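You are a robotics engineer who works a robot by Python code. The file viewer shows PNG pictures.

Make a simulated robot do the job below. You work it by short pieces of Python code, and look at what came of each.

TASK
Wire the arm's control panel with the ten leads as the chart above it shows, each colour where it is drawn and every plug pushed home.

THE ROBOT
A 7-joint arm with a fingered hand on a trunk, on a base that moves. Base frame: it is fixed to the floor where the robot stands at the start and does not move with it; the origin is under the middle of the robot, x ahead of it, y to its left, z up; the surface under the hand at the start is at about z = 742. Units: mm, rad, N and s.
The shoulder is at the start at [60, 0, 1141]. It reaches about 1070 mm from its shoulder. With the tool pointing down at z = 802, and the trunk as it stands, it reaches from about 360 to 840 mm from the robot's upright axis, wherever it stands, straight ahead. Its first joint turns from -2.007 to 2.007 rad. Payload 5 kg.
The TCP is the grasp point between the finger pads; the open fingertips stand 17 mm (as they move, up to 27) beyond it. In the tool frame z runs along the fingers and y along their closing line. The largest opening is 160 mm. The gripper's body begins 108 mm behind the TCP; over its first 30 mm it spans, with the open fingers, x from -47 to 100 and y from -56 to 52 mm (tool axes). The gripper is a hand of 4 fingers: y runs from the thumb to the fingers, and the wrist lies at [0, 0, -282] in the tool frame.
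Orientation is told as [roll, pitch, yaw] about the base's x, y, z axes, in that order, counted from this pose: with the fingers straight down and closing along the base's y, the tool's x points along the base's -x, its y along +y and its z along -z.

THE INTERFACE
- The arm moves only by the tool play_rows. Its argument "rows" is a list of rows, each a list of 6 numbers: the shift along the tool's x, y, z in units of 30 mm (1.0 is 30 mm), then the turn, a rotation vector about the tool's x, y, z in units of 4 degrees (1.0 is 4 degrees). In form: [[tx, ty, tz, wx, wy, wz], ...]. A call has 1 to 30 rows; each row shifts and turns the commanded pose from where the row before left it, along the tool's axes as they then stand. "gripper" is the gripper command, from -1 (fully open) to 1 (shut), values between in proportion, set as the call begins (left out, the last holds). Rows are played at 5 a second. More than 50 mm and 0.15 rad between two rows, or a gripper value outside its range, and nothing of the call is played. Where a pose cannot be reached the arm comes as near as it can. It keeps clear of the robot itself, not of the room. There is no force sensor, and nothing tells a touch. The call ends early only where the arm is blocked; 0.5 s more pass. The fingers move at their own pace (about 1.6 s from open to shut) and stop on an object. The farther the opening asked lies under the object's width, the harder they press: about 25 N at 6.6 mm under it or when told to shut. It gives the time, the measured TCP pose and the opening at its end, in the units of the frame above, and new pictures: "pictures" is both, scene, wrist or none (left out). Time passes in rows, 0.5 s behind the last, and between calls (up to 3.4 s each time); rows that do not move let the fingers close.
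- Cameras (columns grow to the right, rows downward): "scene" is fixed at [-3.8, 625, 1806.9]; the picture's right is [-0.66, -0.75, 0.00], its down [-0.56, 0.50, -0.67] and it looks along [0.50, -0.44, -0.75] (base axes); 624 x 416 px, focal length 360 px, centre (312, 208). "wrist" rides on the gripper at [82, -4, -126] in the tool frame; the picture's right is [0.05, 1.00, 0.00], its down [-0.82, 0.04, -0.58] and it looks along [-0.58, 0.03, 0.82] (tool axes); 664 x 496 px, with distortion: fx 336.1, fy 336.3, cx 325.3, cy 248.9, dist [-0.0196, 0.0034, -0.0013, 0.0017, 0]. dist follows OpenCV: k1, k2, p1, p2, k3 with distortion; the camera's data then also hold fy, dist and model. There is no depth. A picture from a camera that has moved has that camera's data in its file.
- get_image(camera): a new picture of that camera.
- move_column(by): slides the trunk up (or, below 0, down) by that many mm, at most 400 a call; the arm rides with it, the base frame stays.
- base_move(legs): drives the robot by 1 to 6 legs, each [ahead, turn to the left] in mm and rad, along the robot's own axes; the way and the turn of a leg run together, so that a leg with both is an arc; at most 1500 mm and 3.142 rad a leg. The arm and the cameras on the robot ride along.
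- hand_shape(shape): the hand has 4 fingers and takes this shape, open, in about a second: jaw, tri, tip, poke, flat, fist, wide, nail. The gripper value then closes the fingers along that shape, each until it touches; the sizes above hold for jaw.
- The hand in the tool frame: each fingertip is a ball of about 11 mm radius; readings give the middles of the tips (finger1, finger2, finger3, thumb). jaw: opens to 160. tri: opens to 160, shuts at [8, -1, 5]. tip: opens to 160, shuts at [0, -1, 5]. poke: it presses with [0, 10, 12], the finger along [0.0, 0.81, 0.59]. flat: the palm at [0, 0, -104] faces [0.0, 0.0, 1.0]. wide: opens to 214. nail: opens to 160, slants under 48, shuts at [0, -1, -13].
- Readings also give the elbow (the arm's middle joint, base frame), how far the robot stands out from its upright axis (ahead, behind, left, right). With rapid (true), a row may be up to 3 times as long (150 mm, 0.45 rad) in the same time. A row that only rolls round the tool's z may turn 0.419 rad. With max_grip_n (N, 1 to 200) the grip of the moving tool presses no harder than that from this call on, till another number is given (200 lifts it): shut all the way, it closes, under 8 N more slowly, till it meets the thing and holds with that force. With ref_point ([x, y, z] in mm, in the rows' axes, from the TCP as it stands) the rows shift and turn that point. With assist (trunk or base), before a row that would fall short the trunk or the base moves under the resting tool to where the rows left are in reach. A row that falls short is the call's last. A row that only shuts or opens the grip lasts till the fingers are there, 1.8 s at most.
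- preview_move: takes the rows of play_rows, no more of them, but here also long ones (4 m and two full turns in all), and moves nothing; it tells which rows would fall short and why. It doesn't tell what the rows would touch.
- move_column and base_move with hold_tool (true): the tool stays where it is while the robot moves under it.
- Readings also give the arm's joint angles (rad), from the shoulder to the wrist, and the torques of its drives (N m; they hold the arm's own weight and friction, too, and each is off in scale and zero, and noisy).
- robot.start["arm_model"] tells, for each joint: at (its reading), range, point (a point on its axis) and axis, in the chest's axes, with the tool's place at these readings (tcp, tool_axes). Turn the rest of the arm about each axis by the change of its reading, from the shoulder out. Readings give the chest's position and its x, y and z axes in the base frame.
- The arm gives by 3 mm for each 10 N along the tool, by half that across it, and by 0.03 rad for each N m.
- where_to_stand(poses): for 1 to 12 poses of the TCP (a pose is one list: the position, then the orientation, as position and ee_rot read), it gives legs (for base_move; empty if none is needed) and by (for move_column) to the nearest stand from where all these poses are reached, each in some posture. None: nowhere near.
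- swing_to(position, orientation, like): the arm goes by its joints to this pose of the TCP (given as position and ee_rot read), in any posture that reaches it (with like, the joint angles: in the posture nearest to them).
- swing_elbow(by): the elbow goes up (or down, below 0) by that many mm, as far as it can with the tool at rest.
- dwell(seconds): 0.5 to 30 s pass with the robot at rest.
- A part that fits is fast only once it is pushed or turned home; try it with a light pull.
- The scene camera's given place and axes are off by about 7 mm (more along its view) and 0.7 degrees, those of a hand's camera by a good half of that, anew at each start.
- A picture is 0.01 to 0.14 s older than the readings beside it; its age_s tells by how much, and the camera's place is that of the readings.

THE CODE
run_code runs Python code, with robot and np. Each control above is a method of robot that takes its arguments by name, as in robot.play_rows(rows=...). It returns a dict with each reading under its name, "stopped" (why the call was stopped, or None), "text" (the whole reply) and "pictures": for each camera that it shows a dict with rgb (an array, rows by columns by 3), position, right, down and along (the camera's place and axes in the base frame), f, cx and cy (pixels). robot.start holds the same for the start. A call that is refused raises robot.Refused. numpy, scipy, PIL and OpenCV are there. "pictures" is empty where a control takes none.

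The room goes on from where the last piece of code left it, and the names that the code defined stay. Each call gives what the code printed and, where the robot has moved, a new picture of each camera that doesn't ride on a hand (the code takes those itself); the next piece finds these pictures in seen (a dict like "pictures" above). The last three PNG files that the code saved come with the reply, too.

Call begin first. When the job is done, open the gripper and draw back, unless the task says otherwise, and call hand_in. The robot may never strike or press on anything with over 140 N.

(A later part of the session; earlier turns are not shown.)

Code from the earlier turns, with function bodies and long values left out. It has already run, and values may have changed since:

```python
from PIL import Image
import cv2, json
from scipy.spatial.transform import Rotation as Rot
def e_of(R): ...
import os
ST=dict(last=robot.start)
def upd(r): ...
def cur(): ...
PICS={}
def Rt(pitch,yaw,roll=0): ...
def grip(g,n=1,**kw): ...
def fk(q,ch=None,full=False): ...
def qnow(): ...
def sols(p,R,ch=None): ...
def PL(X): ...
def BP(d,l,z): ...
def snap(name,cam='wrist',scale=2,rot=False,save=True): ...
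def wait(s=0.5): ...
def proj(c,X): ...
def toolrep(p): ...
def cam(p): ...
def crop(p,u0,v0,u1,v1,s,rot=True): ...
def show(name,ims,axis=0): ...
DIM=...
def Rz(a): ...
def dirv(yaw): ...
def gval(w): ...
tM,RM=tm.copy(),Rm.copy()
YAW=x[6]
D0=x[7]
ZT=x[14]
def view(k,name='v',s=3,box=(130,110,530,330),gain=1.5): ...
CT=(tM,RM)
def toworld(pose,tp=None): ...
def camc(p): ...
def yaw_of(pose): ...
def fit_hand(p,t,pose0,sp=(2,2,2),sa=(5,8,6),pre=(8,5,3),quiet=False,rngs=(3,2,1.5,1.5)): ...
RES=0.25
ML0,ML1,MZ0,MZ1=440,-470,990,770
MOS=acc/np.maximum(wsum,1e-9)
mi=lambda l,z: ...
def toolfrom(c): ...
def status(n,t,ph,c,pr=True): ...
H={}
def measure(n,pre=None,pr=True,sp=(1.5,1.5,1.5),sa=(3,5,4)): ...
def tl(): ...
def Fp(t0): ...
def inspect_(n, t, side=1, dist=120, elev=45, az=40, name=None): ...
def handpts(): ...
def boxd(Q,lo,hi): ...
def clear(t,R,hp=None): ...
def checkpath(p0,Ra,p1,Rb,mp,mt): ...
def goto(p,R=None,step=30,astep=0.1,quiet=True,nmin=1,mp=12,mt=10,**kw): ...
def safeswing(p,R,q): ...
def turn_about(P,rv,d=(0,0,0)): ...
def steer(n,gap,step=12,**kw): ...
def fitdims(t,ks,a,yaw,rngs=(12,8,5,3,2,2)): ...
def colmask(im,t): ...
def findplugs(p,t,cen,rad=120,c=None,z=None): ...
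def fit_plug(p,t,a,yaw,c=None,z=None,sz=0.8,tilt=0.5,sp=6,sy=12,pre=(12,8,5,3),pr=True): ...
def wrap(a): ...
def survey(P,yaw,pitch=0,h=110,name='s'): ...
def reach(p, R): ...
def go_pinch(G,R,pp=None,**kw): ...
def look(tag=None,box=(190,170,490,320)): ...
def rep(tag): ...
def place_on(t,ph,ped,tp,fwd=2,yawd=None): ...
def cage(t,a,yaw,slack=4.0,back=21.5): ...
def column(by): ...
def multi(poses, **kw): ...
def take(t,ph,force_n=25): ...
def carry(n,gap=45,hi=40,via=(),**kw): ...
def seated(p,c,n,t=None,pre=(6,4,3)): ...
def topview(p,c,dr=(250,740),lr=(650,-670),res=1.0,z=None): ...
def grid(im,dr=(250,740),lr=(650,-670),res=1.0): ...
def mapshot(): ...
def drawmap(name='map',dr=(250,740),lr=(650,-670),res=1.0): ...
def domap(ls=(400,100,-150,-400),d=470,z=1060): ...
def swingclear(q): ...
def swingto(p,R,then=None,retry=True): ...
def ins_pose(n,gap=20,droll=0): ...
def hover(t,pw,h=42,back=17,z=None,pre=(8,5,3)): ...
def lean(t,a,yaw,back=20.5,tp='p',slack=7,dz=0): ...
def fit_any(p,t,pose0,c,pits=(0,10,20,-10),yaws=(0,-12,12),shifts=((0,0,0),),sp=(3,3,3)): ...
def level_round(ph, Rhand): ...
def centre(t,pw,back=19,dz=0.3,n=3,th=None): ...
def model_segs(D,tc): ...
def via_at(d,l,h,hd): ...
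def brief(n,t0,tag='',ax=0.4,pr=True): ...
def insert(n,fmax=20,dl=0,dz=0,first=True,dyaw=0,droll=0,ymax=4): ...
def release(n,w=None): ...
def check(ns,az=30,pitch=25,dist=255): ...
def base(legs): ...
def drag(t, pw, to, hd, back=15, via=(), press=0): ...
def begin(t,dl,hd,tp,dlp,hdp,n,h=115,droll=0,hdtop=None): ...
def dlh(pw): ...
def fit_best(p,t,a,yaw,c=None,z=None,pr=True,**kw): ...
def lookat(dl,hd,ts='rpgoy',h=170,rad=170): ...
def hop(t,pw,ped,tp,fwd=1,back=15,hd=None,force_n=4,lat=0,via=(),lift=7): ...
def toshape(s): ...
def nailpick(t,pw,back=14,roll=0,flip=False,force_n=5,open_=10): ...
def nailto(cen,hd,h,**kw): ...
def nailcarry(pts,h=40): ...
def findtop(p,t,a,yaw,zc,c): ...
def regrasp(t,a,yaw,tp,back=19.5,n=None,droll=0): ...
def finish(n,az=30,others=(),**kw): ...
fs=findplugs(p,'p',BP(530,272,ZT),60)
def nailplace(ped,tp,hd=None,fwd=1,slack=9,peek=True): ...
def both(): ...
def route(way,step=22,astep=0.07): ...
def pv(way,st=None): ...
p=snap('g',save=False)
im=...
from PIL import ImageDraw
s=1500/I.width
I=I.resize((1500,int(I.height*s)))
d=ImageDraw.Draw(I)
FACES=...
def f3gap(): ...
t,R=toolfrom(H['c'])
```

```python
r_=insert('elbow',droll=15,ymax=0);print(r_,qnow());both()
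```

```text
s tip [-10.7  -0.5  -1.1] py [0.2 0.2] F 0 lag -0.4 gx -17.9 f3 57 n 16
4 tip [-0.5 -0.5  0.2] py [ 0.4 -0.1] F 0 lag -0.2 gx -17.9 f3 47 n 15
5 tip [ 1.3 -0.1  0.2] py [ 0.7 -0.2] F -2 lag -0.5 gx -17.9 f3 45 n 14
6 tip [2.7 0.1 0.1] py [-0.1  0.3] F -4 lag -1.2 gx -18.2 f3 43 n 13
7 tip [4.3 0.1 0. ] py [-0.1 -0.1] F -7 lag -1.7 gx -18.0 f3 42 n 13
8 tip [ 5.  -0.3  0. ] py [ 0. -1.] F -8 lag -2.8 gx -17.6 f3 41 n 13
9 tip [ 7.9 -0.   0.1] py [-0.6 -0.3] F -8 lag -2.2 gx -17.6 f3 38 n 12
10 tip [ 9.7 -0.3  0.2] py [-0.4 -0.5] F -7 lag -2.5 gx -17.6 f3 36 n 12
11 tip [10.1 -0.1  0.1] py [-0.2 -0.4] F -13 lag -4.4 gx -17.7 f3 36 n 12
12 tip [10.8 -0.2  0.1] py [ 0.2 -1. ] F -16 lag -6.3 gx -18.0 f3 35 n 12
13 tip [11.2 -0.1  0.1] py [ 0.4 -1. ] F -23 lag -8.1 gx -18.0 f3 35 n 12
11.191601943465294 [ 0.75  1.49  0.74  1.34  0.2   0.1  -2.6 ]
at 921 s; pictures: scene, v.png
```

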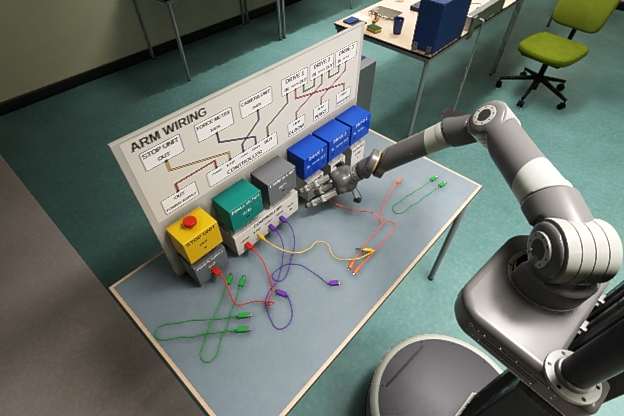

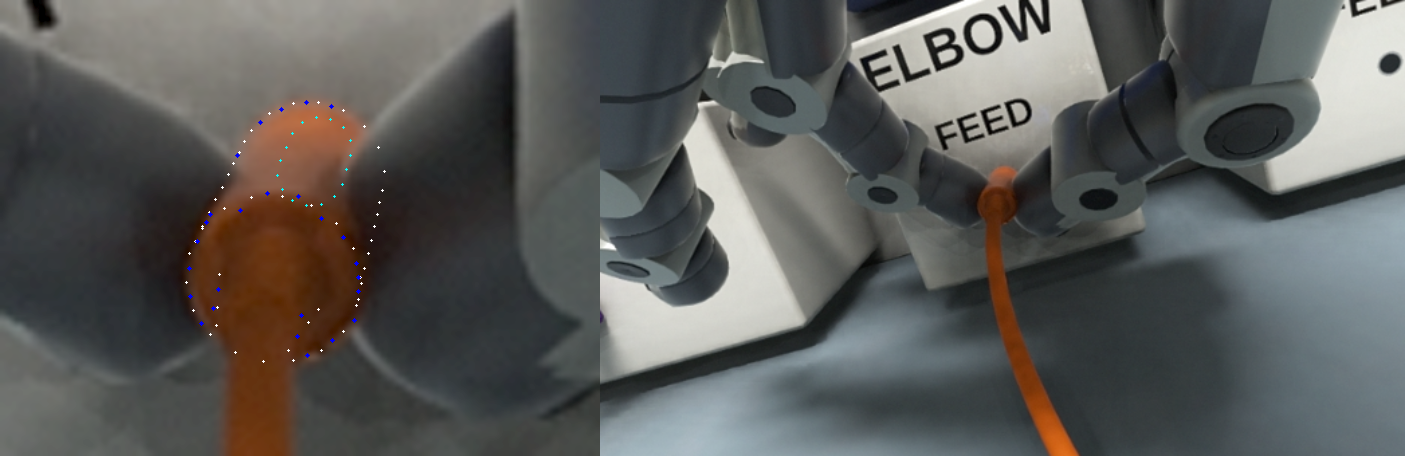

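```python
release('elbow');check(['elbow'],az=30);print(qnow())
```

```text
elbow seated d [-0.5  0.  -0.1 -0.  -1.2 -0.8] sd 0.3 25 25
[ 0.55  1.06  0.41  1.45 -0.12  0.49 -2.7 ]
at 928 s; pictures: scene, v.png
```

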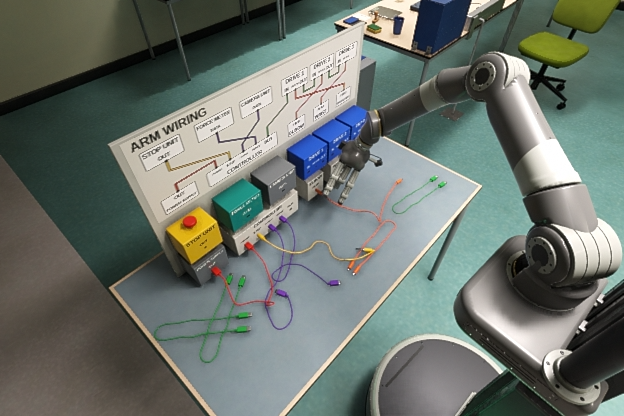

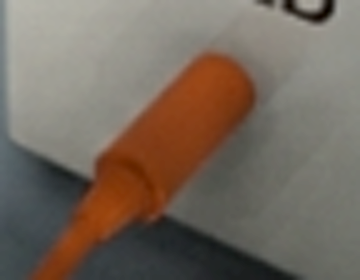

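```python
domap()
```

```text
swung [ 0.59  0.86  0.03  1.17 -0.59  1.63 -2.34] cost 1.7
at 947 s; pictures: scene, map.png
```

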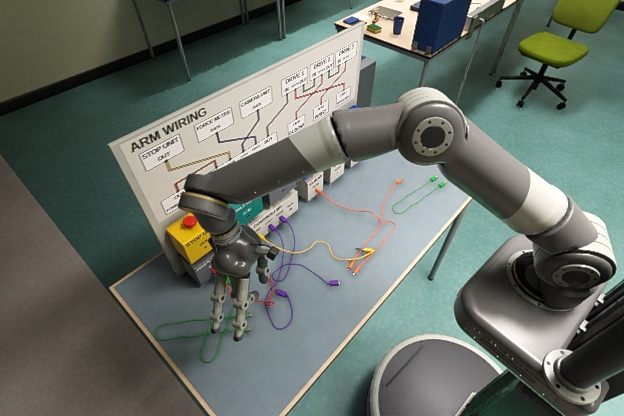

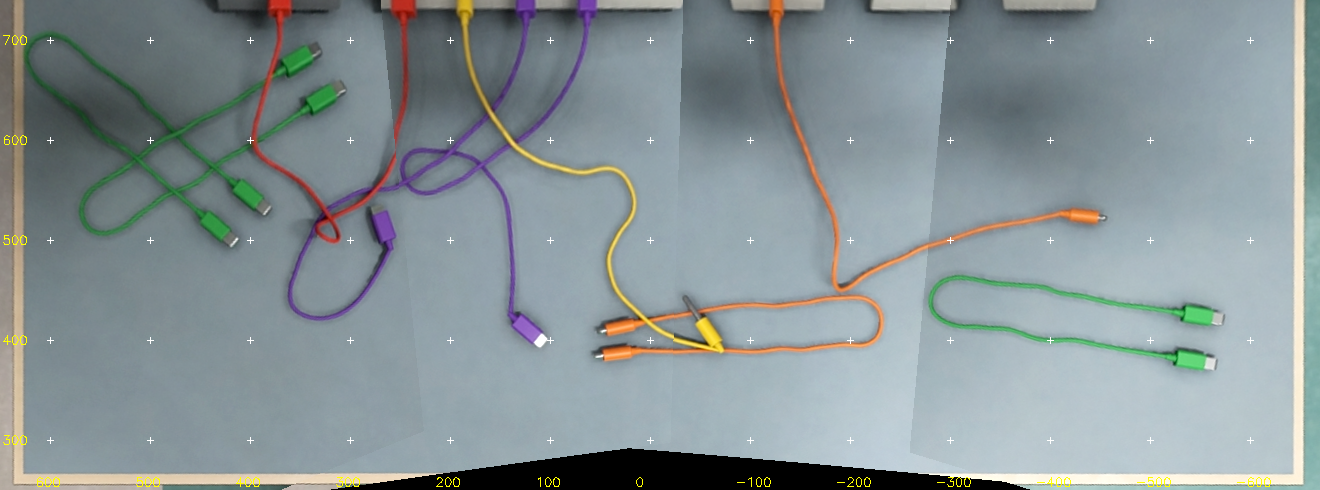

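```python
O=lookat((530,430),-100,'g',h=190,rad=130);print(qnow())
```

```text
plug g [645.  318.    6.4] hd -60.1 n 21 18
plug g [537.6 392.6   6.3] hd -126.9 n 18 10
plug g [501.9 425.1   5.8] hd -132.8 n 21 13
[-0.69  1.01  0.01  1.23 -0.03  0.88  0.41]
at 953 s; pictures: scene, s.png
```

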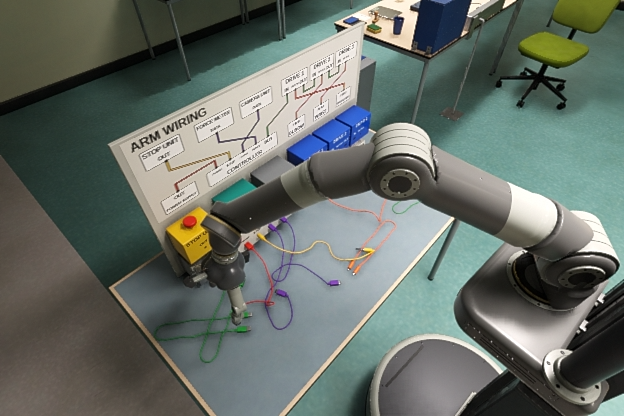

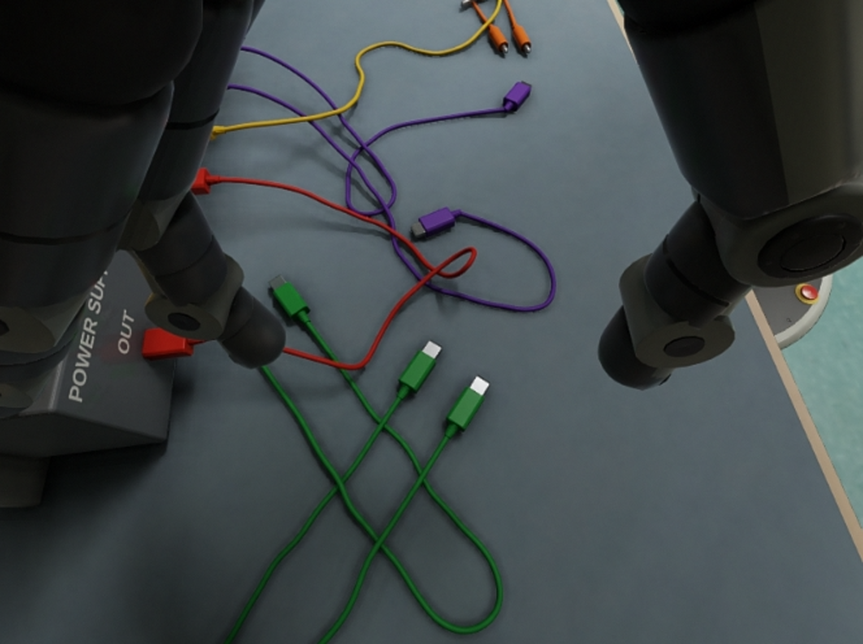

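```python
im=PICS['s']['rgb'][::-1,::-1][290:450,230:370];im=cv2.resize(np.ascontiguousarray(im),None,fx=6,fy=6,interpolation=cv2.INTER_CUBIC);show('v',[(255*np.clip(im/255*1.9,0,1)**0.8).astype(np.uint8)])
```

```text
at 953 s; pictures: v.png
```

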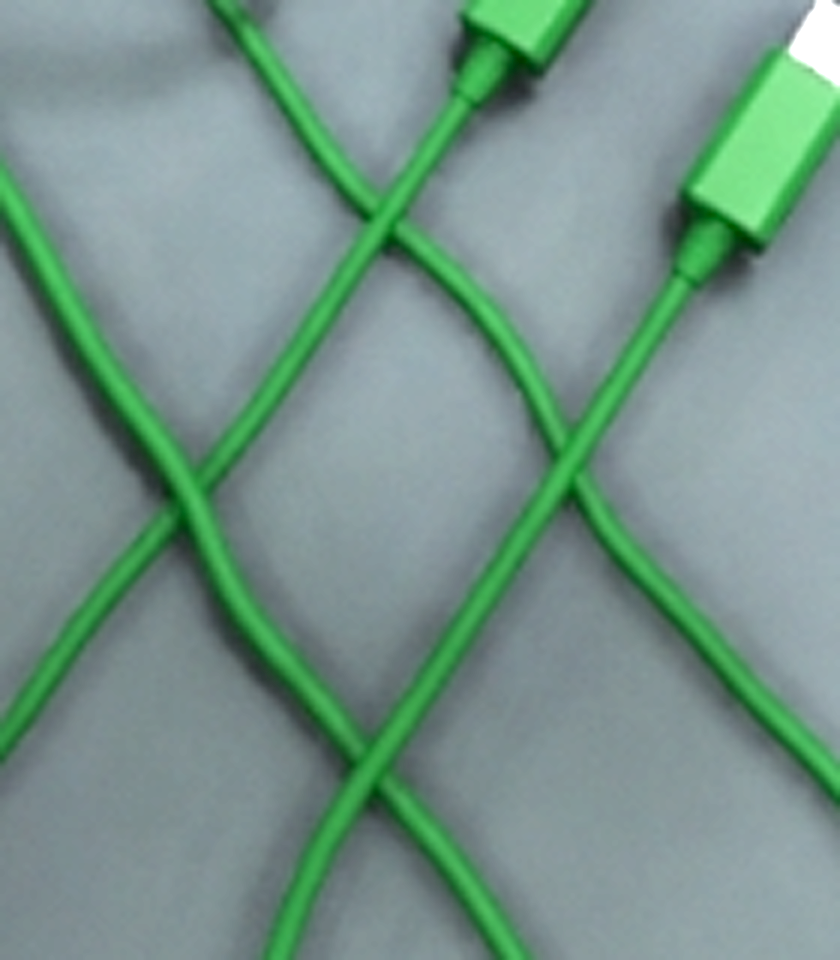

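```python
def slide(t,pw,pts,back=14,force_n=4,flip=False,open_=8.5,lift=1.0):
    # light upright pinch, plug stays on the table; pts: [((depth,lateral) of body front, heading),..]
    D=DIM[t];toshape('tip');grip(gval(D['W']+open_),max_grip_n=200);fl=180 if flip else 0
    a,yaw=pw[0],yaw_of(pw);R=Rt(0,yaw+fl);G=a-back*dirv(yaw);G[2]=ZT
    if np.linalg.norm((ST['cmd'][0]-G)[:2])>25 and ST['cmd'][0][2]<ZT+50: goto(np.r_[ST['cmd'][0][:2],ZT+55],mt=-18)
    go_pinch(G+[0,0,42]+6*dirv(yaw+fl),R,mp=6);p=snap('g',save=False);pw=fit_best(p,t,a,yaw,sp=3,sy=5,pre=(8,5,3));a,yaw=pw[0],yaw_of(pw)
    bias=toolrep(p)[0]-p['cmd'][0];R=Rt(0,yaw+fl);G=a-back*dirv(yaw);h=12.4-0.5*bias[2];G[2]=ZT+h;go_pinch(G,R,step=10,mt=-6,mp=6);i0=look()
    grip(1,max_grip_n=force_n)
    for dl,hd in pts:
        y2=hd+YAW;f=BP(*dl,ZT+h+lift);R=Rt(0,y2+fl);G=f-back*dirv(y2);go_pinch(G,R,step=10,astep=0.07,mt=-6,mp=6)
    op=ST['last']['opening'];i1=look();grip(gval(D['W']+7),max_grip_n=200);go_pinch(G+[0,0,36],R,step=14,mt=-6,mp=6);grip(gval(D['W']+14));p=snap('g',save=False);show('v',[i0,i1],1);print('slide opening',op)
    return fit_best(p,t,f,y2,sp=5,sy=10)
P1=O['g'][2]
pw=slide('g',P1,[((452,412),-122)]);print(qnow())
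```

```text
Traceback (most recent call last):
  File "code139", line 14, in <module>
    pw=slide('g',P1,[((452,412),-122)]);print(qnow())
  File "code139", line 6, in slide
    go_pinch(G+[0,0,42]+6*dirv(yaw+fl),R,mp=6);p=snap('g',save=False);pw=fit_best(p,t,a,yaw,sp=3,sy=5,pre=(8,5,3));a,yaw=pw[0],yaw_of(pw)
                                                                         ~~~~~~~~^^^^^^^^^^^^^^^^^^^^^^^^^^^^^^^^^
  File "code98", line 17, in fit_best
    show('bad',[np.ascontiguousarray(p['rgb'][::-1,::-1])]);raise Exception('poor fit')
                                                            ^^^^^^^^^^^^^^^^^^^^^^^^^^^
Exception: poor fit
at 957 s; pictures: scene, bad.png
```

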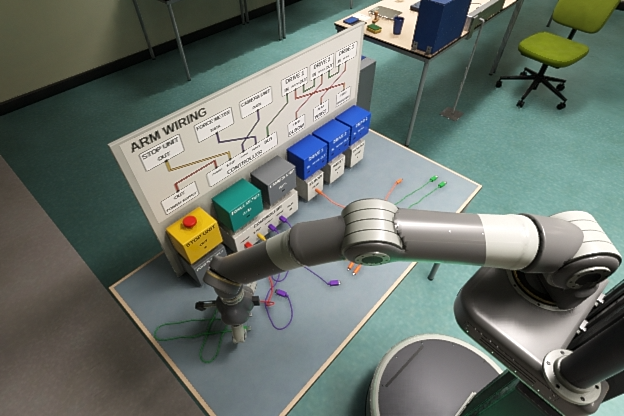

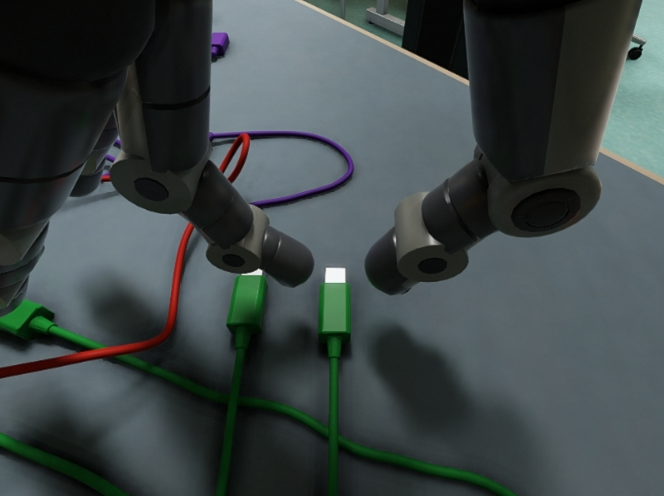

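```python
os.remove('bad.png');p=PICS['g']
pw=fit_plug(p,'g',P1[0],yaw_of(P1),sp=3,sy=5,pre=(8,5,3));o1=ST['ov'];print(ST['info'])
u=proj(camc(p),pw[0]-12*pw[1][:,0]).astype(int);im=crop(p,u[0]-50,u[1]-50,u[0]+50,u[1]+50,7)[0][::-1,::-1]
show('v',[o1]);show('v2',[(255*np.clip(im/255*1.4,0,1)**0.8).astype(np.uint8)])
```

```text
plug g [459.  473.4   5.2] rpy [   0.2    0.7 -125.1] n 33 22 mad 0.29
{'n': 33, 'nin': 22, 'mad': 0.292270660822285, 'sd': array([0.31, 0.06, 0.63, 0.48, 0.41, 0.32]), 'pts': array([[339.1 , 212.36],
       [341.36, 163.04],
       [339.37, 203.76],
       [333.83, 212.61],
       [329.15, 212.62],
       [324.48, 212.61],
       [319.8 , 212.61],
       [336.43, 164.37],
       [332.29, 164.32],
       [323.99, 164.28],
       [319.85, 164.18],
       [314.88, 211.16],
       [314.97, 162.43],
       [312.74, 158.64],
       [312.42, 165.63],
       [312.44, 170.63],
       [312.52, 175.53],
       [312.54, 180.35],
       [312.58, 185.08],
       [312.62, 189.73],
       [312.76, 194.3 ],
       [312.96, 198.79],
       [313.  , 203.2 ],
       [313.25, 207.53],
       [315.08, 153.35],
       [323.43, 142.28],
       [322.7 , 146.82],
       [322.34, 151.33],
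       [321.7 , 155.73],
       [335.16, 142.44],
       [335.46, 147.02],
       [335.95, 151.51],
       [336.1 , 155.97]]), 'cost': np.float64(19.853272425630433)}
at 957 s; pictures: v.png, v2.png
```

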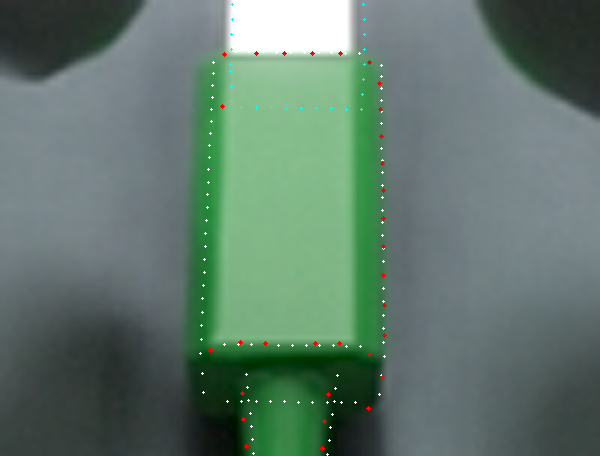

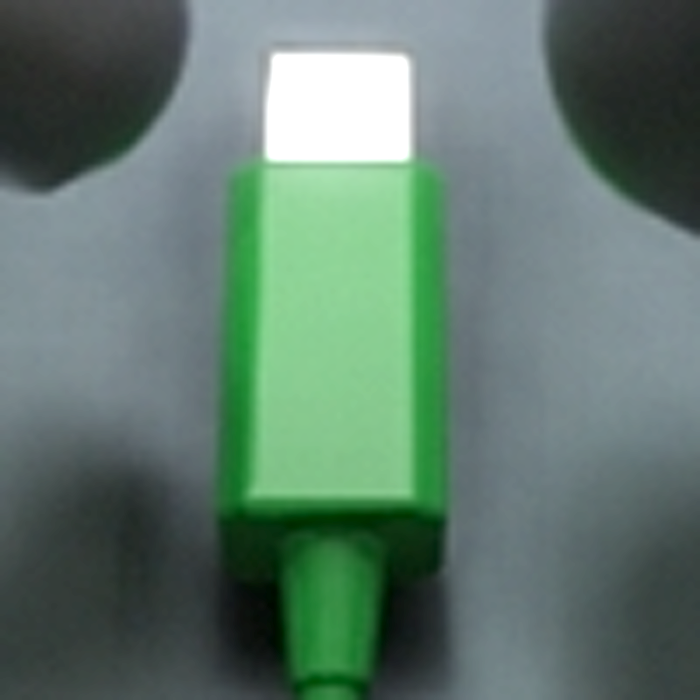

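```python
PICS['k0']=PICS['g'];cen=pw[0]-8*pw[1][:,0];grip(gval(60))
goto(ST['cmd'][0]+[0,0,25])
ims=[]
for k,(ya,pi,h) in enumerate([(-40,0,45),(-40,30,60),(10,20,55)]):
    R=Rt(pi,YAW+ya);d=R@RM@np.array([0,-0.1,1]);co=R@tM;zc=ZT+h+co[2];pos=np.r_[cen[:2],ZT]-d*((ZT-zc)/d[2]);goto(pos-co,R);wait();p=snap('k%d'%(k+1),save=False)
    u=proj(camc(p),cen).astype(int);ims.append(crop(p,u[0]-50,u[1]-40,u[0]+50,u[1]+40,5)[0][::-1,::-1])
show('v',[(255*np.clip(i/255*1.3,0,1)**0.8).astype(np.uint8) for i in ims],1)
```

```text
at 968 s; pictures: scene, v.png
```

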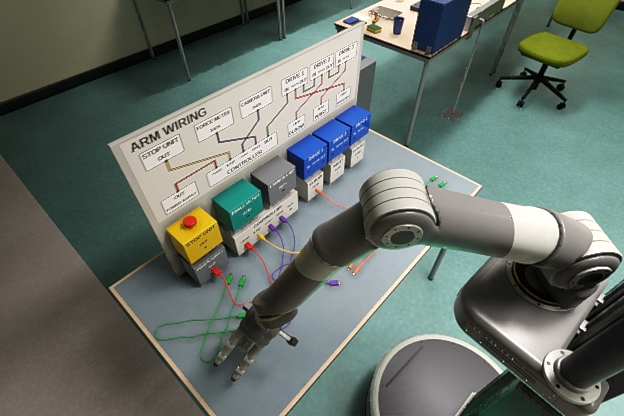

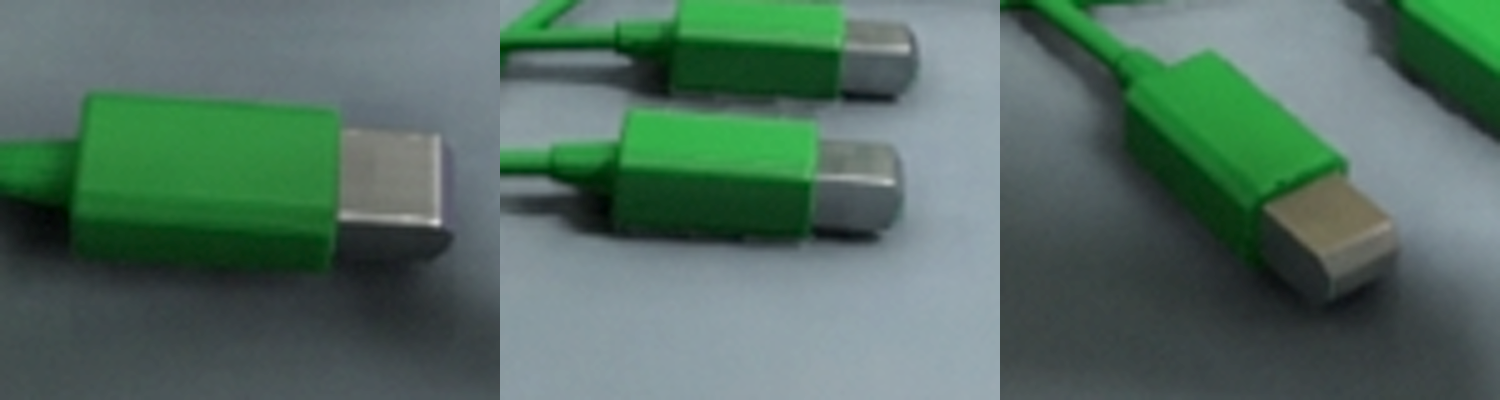

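```python
def colmask(im,t):
    h=cv2.cvtColor(im,cv2.COLOR_RGB2HSV);Hh,S,V=h[...,0].astype(int)*2,h[...,1],h[...,2]
    m={'p':(Hh>250)&(Hh<300),'g':(Hh>95)&(Hh<150),'o':(Hh>11)&(Hh<36),'r':(Hh<=11)|(Hh>345),'y':(Hh>=40)&(Hh<68)}[t]
    return m&(S>(60 if t=='g' else 115))&(V>18)
pw0=pw;res_=[]
for W_ in(15.8,16.5):
  for H_ in(12.6,13.6,14.4,15.2):
    for c_ in(2.0,2.7):
        DIM['g'].update(W=W_,H=H_,c=c_);s=[]
        for k in range(4):
            p=PICS['k%d'%k];q_=fit_plug(p,'g',pw0[0],yaw_of(pw0),c=cam(p),sp=3,sy=4,pre=(8,5,3),pr=False);s.append((ST['info']['nin'],ST['info']['n'],round(q_[0][2]-ZT-H_/2,1)))
        print(W_,H_,c_,sum(a for a,b,_ in s),sum(b for a,b,_ in s),[(a,b,float(c)) for a,b,c in s])
```

```text
15.8 12.6 2.0 115 145 [(39, 46, 1.4), (32, 39, 2.4), (19, 31, 0.7), (25, 29, 2.2)]
15.8 12.6 2.7 81 121 [(31, 43, 1.5), (21, 33, 2.0), (18, 23, 0.8), (11, 22, 1.5)]
15.8 13.6 2.0 110 139 [(41, 46, 0.7), (29, 40, 1.2), (13, 24, 1.4), (27, 29, 0.6)]
15.8 13.6 2.7 91 131 [(34, 44, 1.0), (28, 37, 2.0), (12, 23, -0.2), (17, 27, 2.3)]
15.8 14.4 2.0 108 142 [(42, 48, 0.1), (28, 40, 0.8), (18, 25, 1.1), (20, 29, 0.0)]
15.8 14.4 2.7 105 132 [(35, 44, 0.6), (33, 37, 1.1), (13, 23, 1.5), (24, 28, 1.4)]
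15.8 15.2 2.0 108 145 [(40, 48, -0.4), (27, 40, 0.4), (18, 26, -0.5), (23, 31, 0.6)]
15.8 15.2 2.7 102 137 [(38, 46, 0.1), (27, 38, 0.2), (17, 24, 1.0), (20, 29, -0.1)]
16.5 12.6 2.0 111 139 [(40, 44, -1.6), (30, 40, 1.6), (14, 25, 0.3), (27, 30, 0.8)]
16.5 12.6 2.7 107 136 [(40, 42, -1.2), (28, 38, 2.5), (21, 28, 0.8), (18, 28, 1.9)]
16.5 13.6 2.0 107 145 [(41, 46, -2.3), (27, 40, 1.1), (20, 30, 2.5), (19, 29, -0.5)]
16.5 13.6 2.7 113 131 [(41, 45, -1.9), (33, 39, 1.2), (14, 20, 0.5), (25, 27, 1.3)]
16.5 14.4 2.0 110 144 [(44, 48, -3.0), (24, 40, 1.0), (20, 25, 0.4), (22, 31, -0.3)]
16.5 14.4 2.7 114 142 [(41, 45, -2.4), (27, 40, 0.7), (20, 29, 2.1), (26, 28, -0.1)]
16.5 15.2 2.0 113 146 [(45, 48, -3.7), (26, 40, 0.6), (17, 26, -1.0), (25, 32, -0.0)]
16.5 15.2 2.7 106 136 [(43, 46, -3.0), (27, 39, 0.3), (18, 24, 0.2), (18, 27, -0.2)]
at 968 s; pictures: none, as the robot has not moved
```

```python
DIM['g'].update(W=16.0,H=12.8,c=2.2,tw=11,th=8.3)
goto(ST['cmd'][0]+[0,0,25])
pw=slide('g',pw0,[((452,412),-122)]);print(qnow())
```

```text
plug g [504.  425.4   7.3] hd -130.6 n 45 37
slide opening 10.4
plug g [453.  413.7   7.5] hd -129.2 n 43 37
[-0.89  1.2  -0.15  1.26  0.01  0.81  0.91]
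at 982 s; pictures: scene, v.png
```

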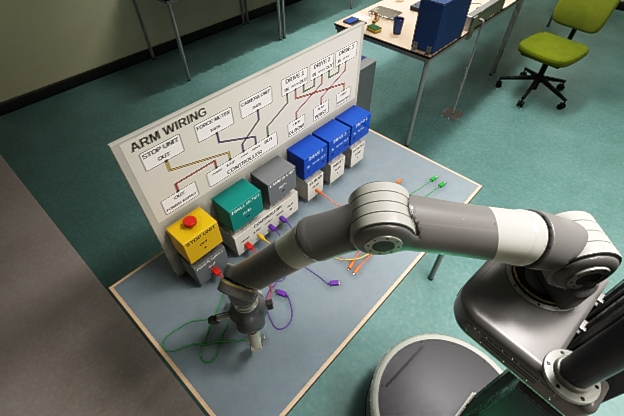

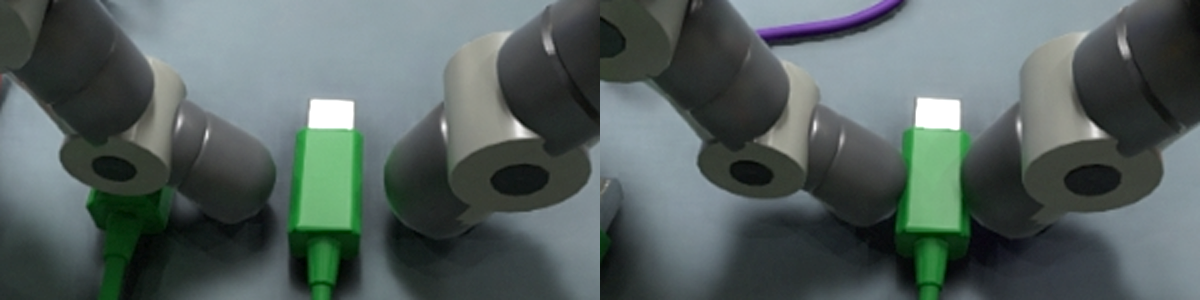

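```python
nailpick('g',pw,back=15.5,roll=0,force_n=6)
def inhand(pr=True):
    p=snap('g',save=False);H['ph']=fit_hand(p,H['t'],H['ph'],sp=(2,1.5,1.5),sa=(5,8,6),pre=(8,5,3),quiet=True);w=toworld(H['ph'],ST['cmd'])
    T=(np.array(p['tips'])[[1,3]]-H['ph'][0])@H['ph'][1]
    print('in hand rpy',(Rot.from_matrix(Rz(YAW).T@w[1]).as_euler('xyz',degrees=True)*[1,-1,1]).round(1),'tips',T.round(1).tolist(),'op',ST['last']['opening'])
inhand();goto(*nailto(BP(480,430,0),-115,150),step=16);inhand();i2=view('g',None,2,(190,170,490,320),1.2)
goto(*nailto(BP(500,440,0),-110,260),step=16);inhand();show('v',ST['ims']+[i2],1);view('g','v2',1.5,(0,0,664,496),1.2);print(qnow())
```

```text
plug g [453.4 414.    7.4] hd -128.9 n 46 40
nail h [14.  12.1 13.9] F 6 opening 12.3
in hand rpy [   1.5   -1.7 -128.6] tips [[-15.5, 15.6, 2.5], [-16.1, -19.0, 5.1]] op 12.3
in hand rpy [   1.8   -1.2 -115. ] tips [[-15.5, 15.6, 2.3], [-16.0, -19.0, 5.1]] op 12.3
in hand rpy [   0.9    1.3 -109.9] tips [[-15.7, 15.6, 3.2], [-16.2, -19.1, 5.5]] op 12.3
[-0.86  0.97 -0.16  1.15 -0.19  1.23  0.62]
at 996 s; pictures: scene, v.png, v2.png
```

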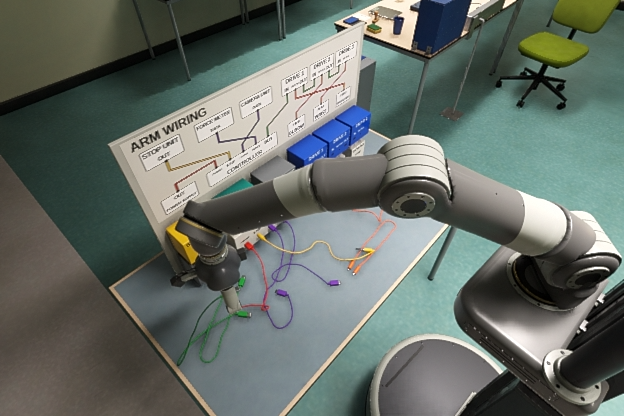

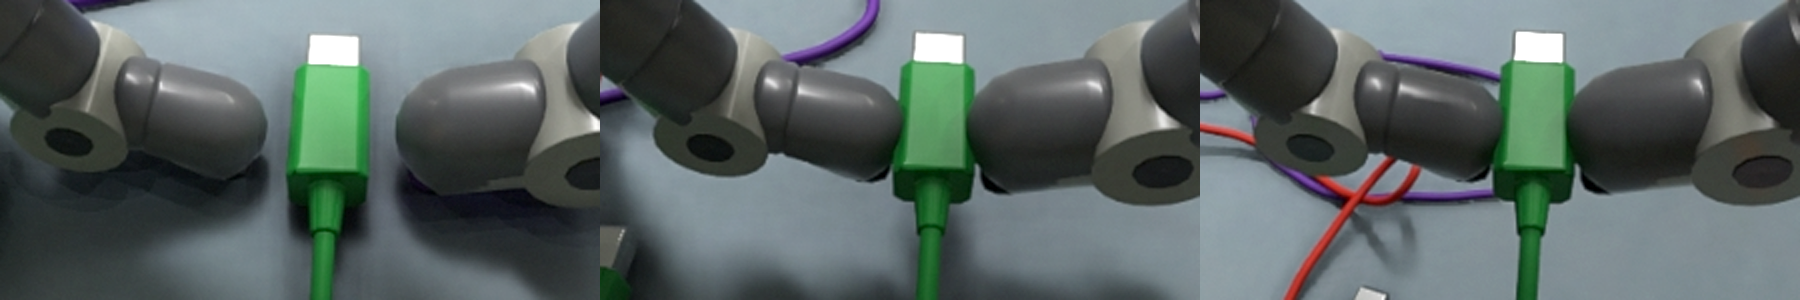

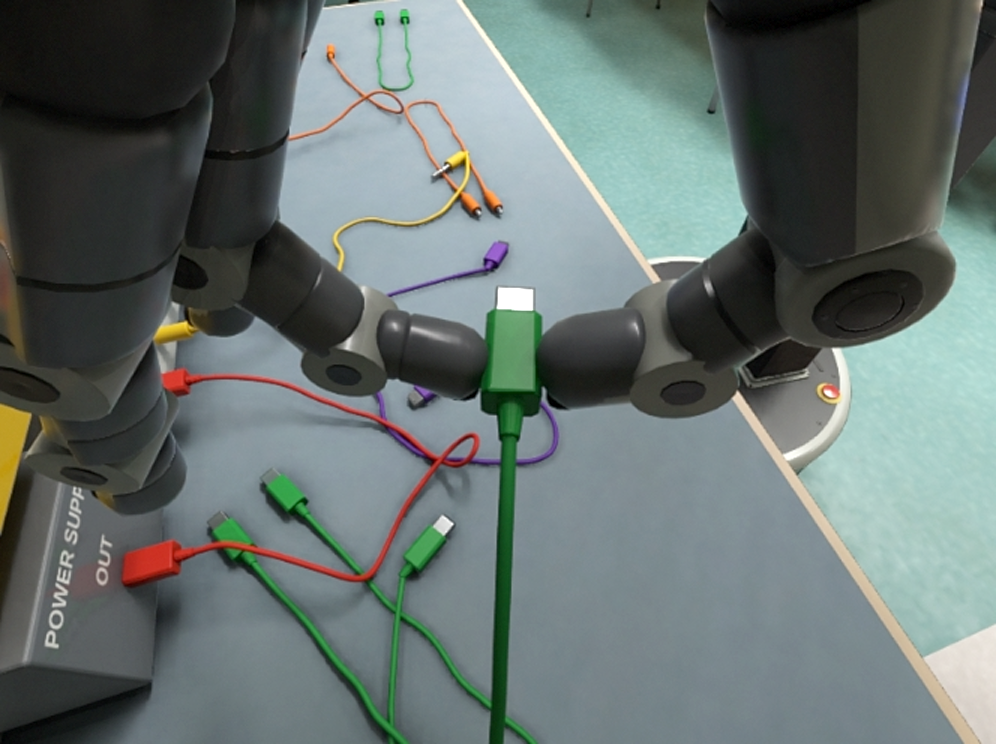

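```python
grip(1,max_grip_n=10);inhand()
print(pv([nailto(BP(520,450,0),-105,400),nailto(BP(500,430,0),-105,600)]).split('\n')[0])
goto(*nailto(BP(520,450,0),-105,400),step=16);inhand();print(qnow());view('g','v2',1.5,(0,0,664,496),1.2);snap('sc',cam='scene')
```

```text
in hand rpy [   0.1    2.1 -110.1] tips [[-15.8, 15.6, 3.5], [-16.7, -18.2, 5.2]] op 11.6
every row is in reach
in hand rpy [   2.1    0.2 -104.8] tips [[-15.5, 15.7, 2.1], [-16.6, -18.0, 5.0]] op 11.3
[-0.85  0.91 -0.17  0.87 -0.35  1.63  0.39]
at 1001 s; pictures: scene, v2.png, sc.png
```

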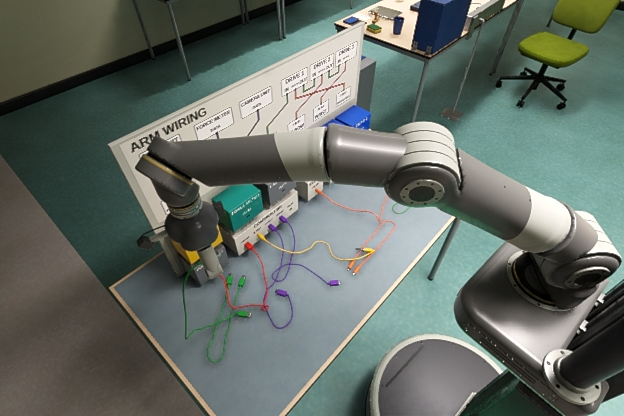

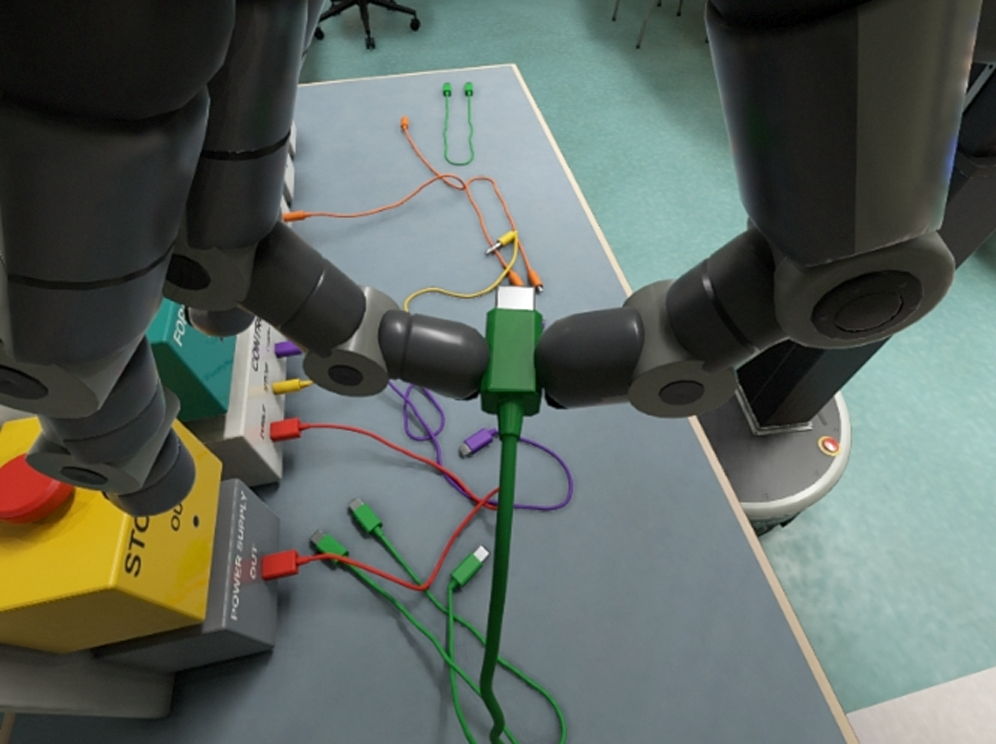

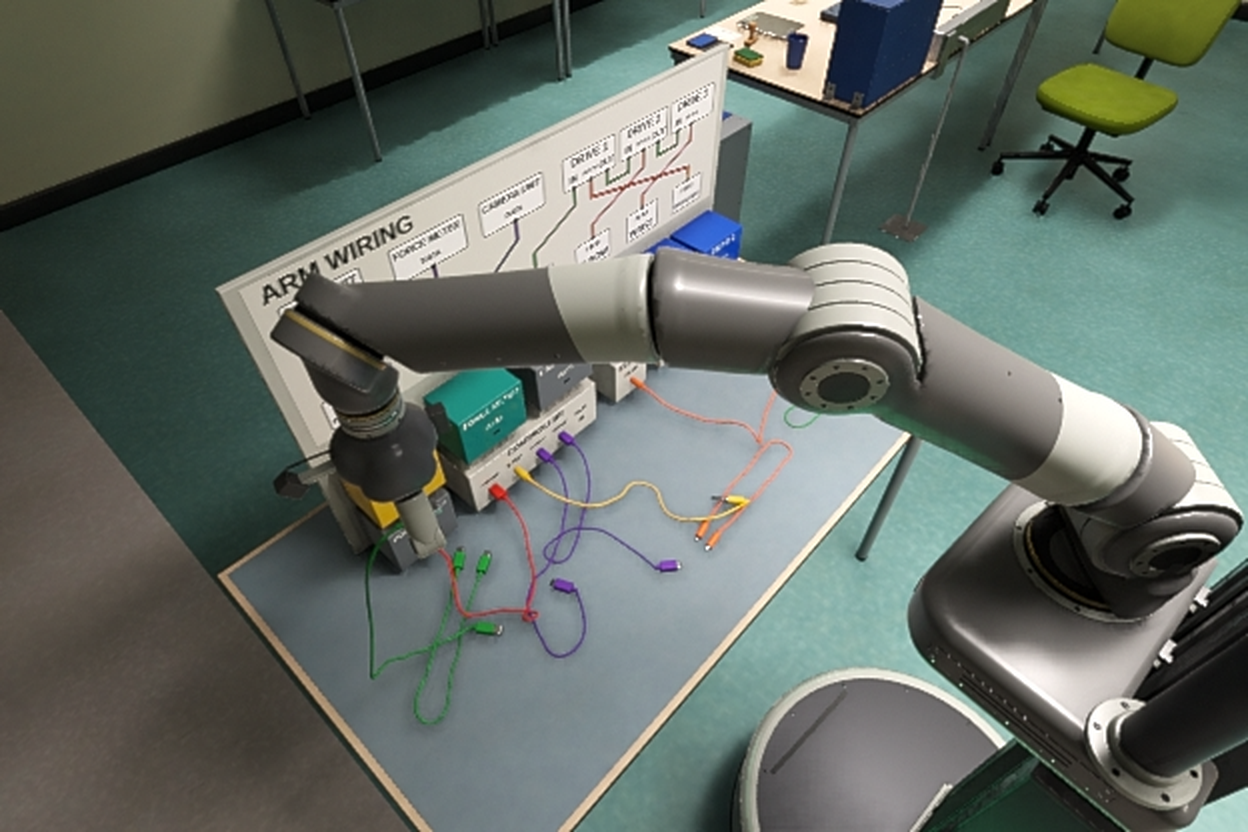

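```python
w=[nailto(BP(510,470,0),-105,500),nailto(BP(490,450,0),-105,600)];tx=pv(w).split('\n')[0];print(tx)
def scn(box,s=4):
    p=snap('sc',cam='scene',save=False);return cv2.resize(p['rgb'][box[1]:box[3],box[0]:box[2]],None,fx=s,fy=s,interpolation=cv2.INTER_CUBIC)
if 'every' in tx:
    ims=[]
    for x in w: goto(*x,step=14);inhand();ims.append(scn((130,220,310,390)))
    show('v',ims,1);view('g','v2',1.5,(0,0,664,496),1.2);print(qnow())
```

```text
every row is in reach
in hand rpy [   1.7    1.1 -104.9] tips [[-15.5, 15.7, 2.2], [-16.6, -18.0, 4.8]] op 11.3
in hand rpy [   1.9    1.5 -105.1] tips [[-15.8, 15.8, 2.4], [-16.7, -18.0, 5.1]] op 11.2
[-0.81  1.   -0.14  0.18 -0.9   2.57 -0.08]
at 1006 s; pictures: scene, v.png, v2.png
```

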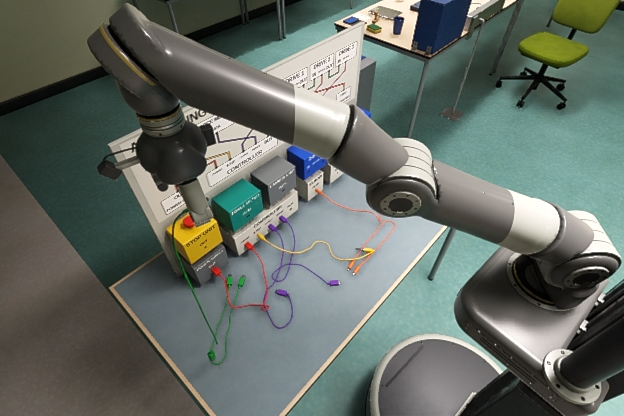

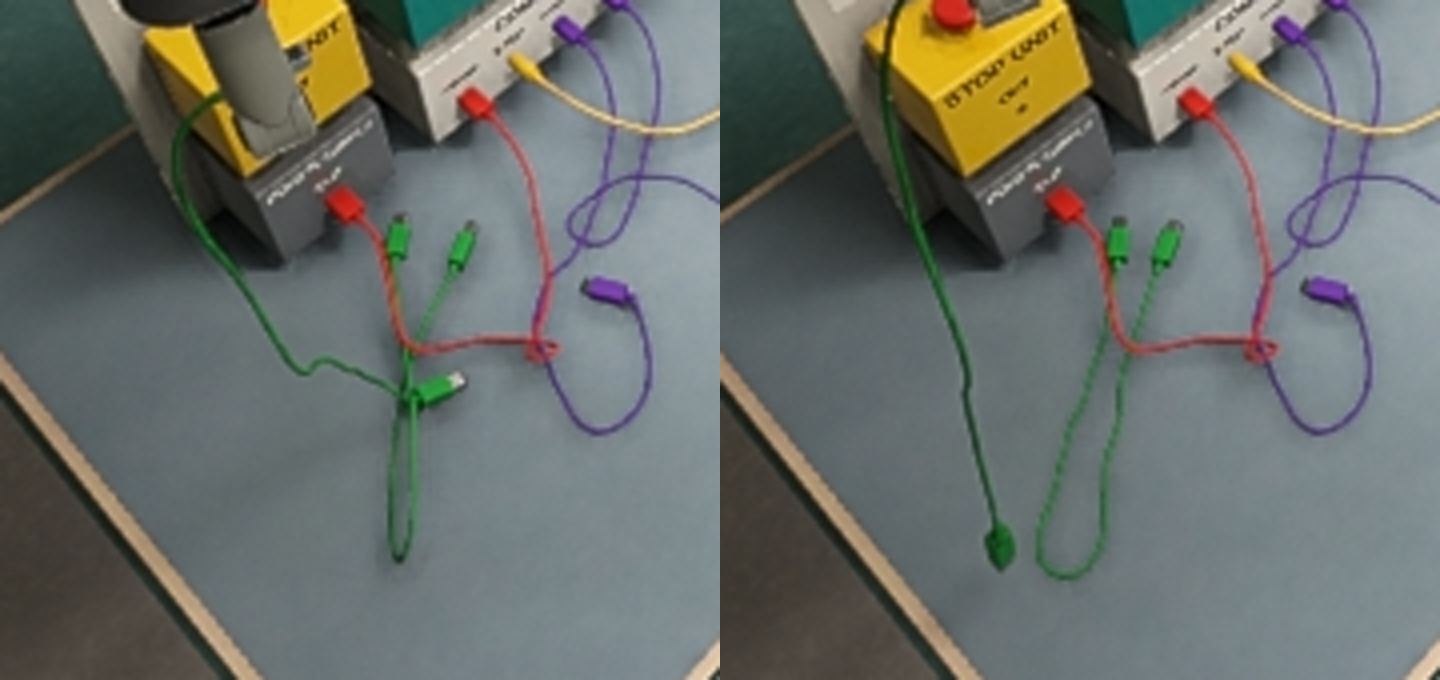

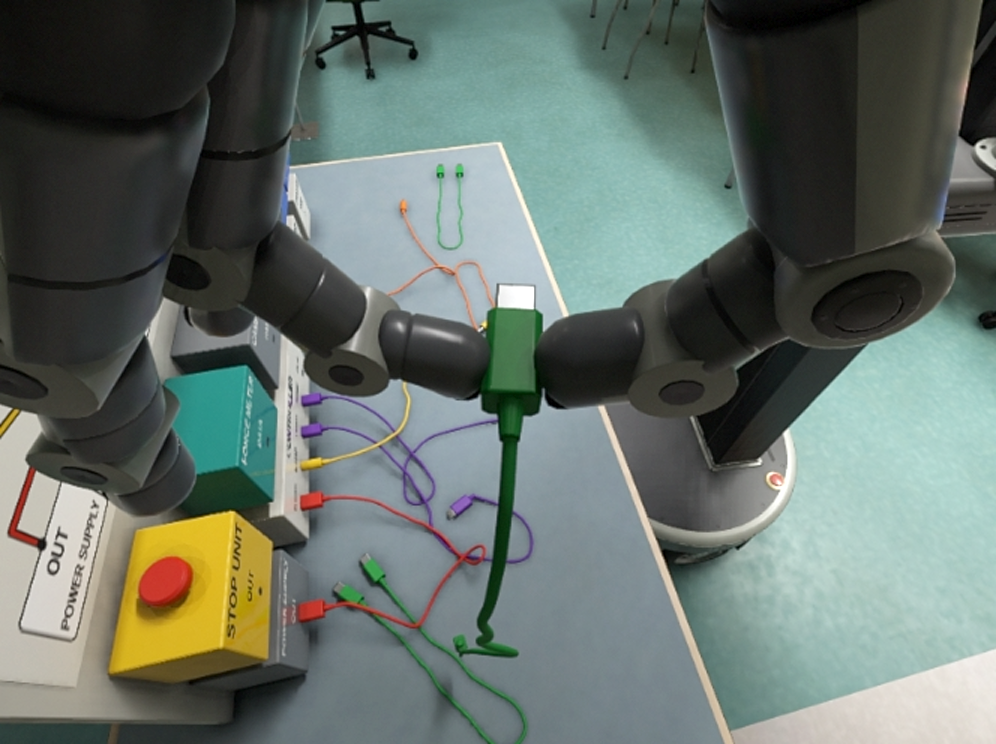

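```python
goto(*nailto(BP(385,420,0),-95,605),step=14);wait(2)
w=[nailto(BP(385,410,0),-95,545),nailto(BP(375,290,0),-95,400),nailto(BP(385,170,0),-100,220),nailto(BP(415,135,0),-115,110)];route(w,step=16);inhand()
p=PICS['g'];fs=findplugs(p,'p',BP(402,113,ZT),60);print([(PL(f[0]),wrap(f[1]-YAW)) for f in fs]);view('g','v2',1.5,(0,0,664,496),1.2);print(qnow())
```

```text
STOPPED None ['out of reach, approached as far as the arm can: row 1 (row 1: joint 4 at its end (1 is at the shoulder); short by 7.0 mm and 0.017 rad)']
at [ 486.99  451.87 1331.  ] err [100.23  29.91  -5.98] q [-0.8   1.08 -0.22  0.02 -1.02  2.81 -0.29]
Traceback (most recent call last):
  File "code147", line 1, in <module>
    goto(*nailto(BP(385,420,0),-95,605),step=14);wait(2)
    ~~~~^^^^^^^^^^^^^^^^^^^^^^^^^^^^^^^^^^^^^^^^
  File "code64", line 31, in goto
    if ST['bad']: raise Exception('move fell short')
                  ^^^^^^^^^^^^^^^^^^^^^^^^^^^^^^^^^^
Exception: move fell short
at 1011 s; pictures: scene
```

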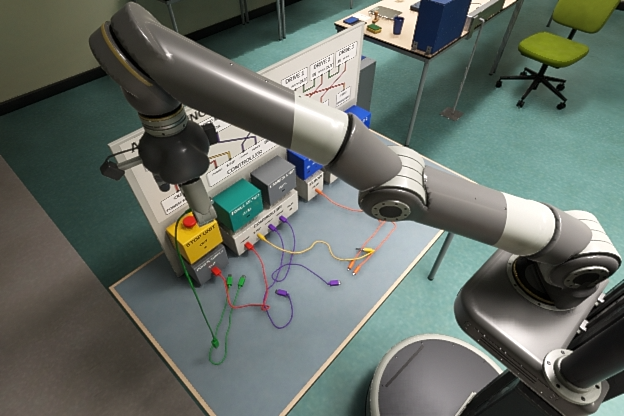

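```python
w=nailto(BP(385,420,0),-95,610)
for q in sols(*w):
    P=[fk(qnow()+(q-qnow())*s) for s in np.linspace(0,1,7)]
    print(q,[(PL(a).round().tolist()) for a,b in P],[round(np.degrees(np.arccos(-b[2,2]))) for a,b in P])
```

```text
[-0.89  0.45 -0.03  1.12 -0.61  1.92  0.24] [[486.0, 452.0, 1332.0], [483.0, 441.0, 1343.0], [475.0, 432.0, 1351.0], [461.0, 427.0, 1354.0], [442.0, 424.0, 1354.0], [417.0, 423.0, 1350.0], [387.0, 422.0, 1342.0]] [0, 2, 3, 3, 2, 1, 0]
[-0.9   0.45 -0.06  1.12 -2.5  -1.92 -1.67] [[486.0, 452.0, 1332.0], [655.0, 334.0, 1430.0], [747.0, 357.0, 1616.0], [725.0, 517.0, 1716.0], [611.0, 664.0, 1634.0], [473.0, 636.0, 1447.0], [387.0, 422.0, 1342.0]] [0, 46, 87, 106, 90, 49, 0]
at 1011 s; pictures: none, as the robot has not moved
```

```python
def swinglike(p,R,q):
    r=upd(robot.swing_to(position=[float(x) for x in p],orientation=[float(x) for x in e_of(R)],like=[float(x) for x in q]));ST['cmd']=(np.array(p,float),R.copy())
    if r['stopped']: ST['cmd']=cur();raise Exception(r['stopped'])
    print('swung',qnow())
swinglike(*w,sols(*w)[0]);wait(3);inhand()
w=[nailto(BP(385,410,0),-95,545),nailto(BP(375,290,0),-95,400),nailto(BP(385,170,0),-100,220),nailto(BP(415,135,0),-115,110)];route(w,step=16);inhand()
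p=PICS['g'];fs=findplugs(p,'p',BP(402,113,ZT),60);print([(PL(f[0]),wrap(f[1]-YAW)) for f in fs]);view('g','v2',1.5,(0,0,664,496),1.2);print(qnow())
```

```text
Traceback (most recent call last):
  File "code149", line 5, in <module>
    swinglike(*w,sols(*w)[0]);wait(3);inhand()
    ~~~~~~~~~^^^^^^^^^^^^^^^^
  File "code149", line 2, in swinglike
    r=upd(robot.swing_to(position=[float(x) for x in p],orientation=[float(x) for x in e_of(R)],like=[float(x) for x in q]));ST['cmd']=(np.array(p,float),R.copy())
          ~~~~~~~~~~~~~~^^^^^^^^^^^^^^^^^^^^^^^^^^^^^^^^^^^^^^^^^^^^^^^^^^^^^^^^^^^^^^^^^^^^^^^^^^^^^^^^^^^^^^^^^^^^^^^^^^^
Refused: it found no way there; nothing moved
at 1012 s; pictures: scene
```

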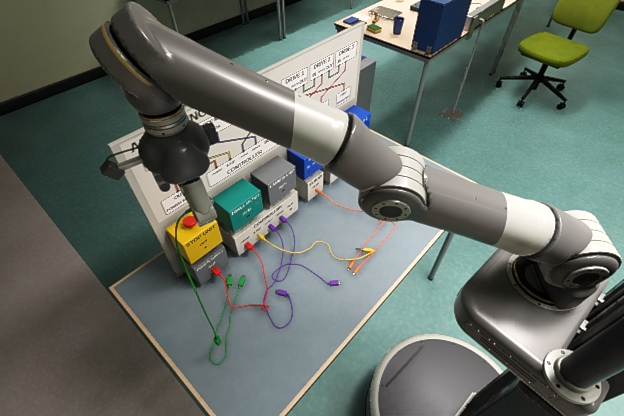

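```python
r=upd(robot.swing_elbow(by=100));print(r['text'].split('\n')[0],qnow(),r['elbow'],r['stopped'],cur()[0]-ST['cmd'][0])
```

```text
clock: 1015.1 [-0.82  1.09 -1.5   0.04  0.2   2.85 -0.35] [220.0, 225.7, 1428.2] None [-0.3 -0.3 -0.2]
at 1015 s; pictures: scene
```

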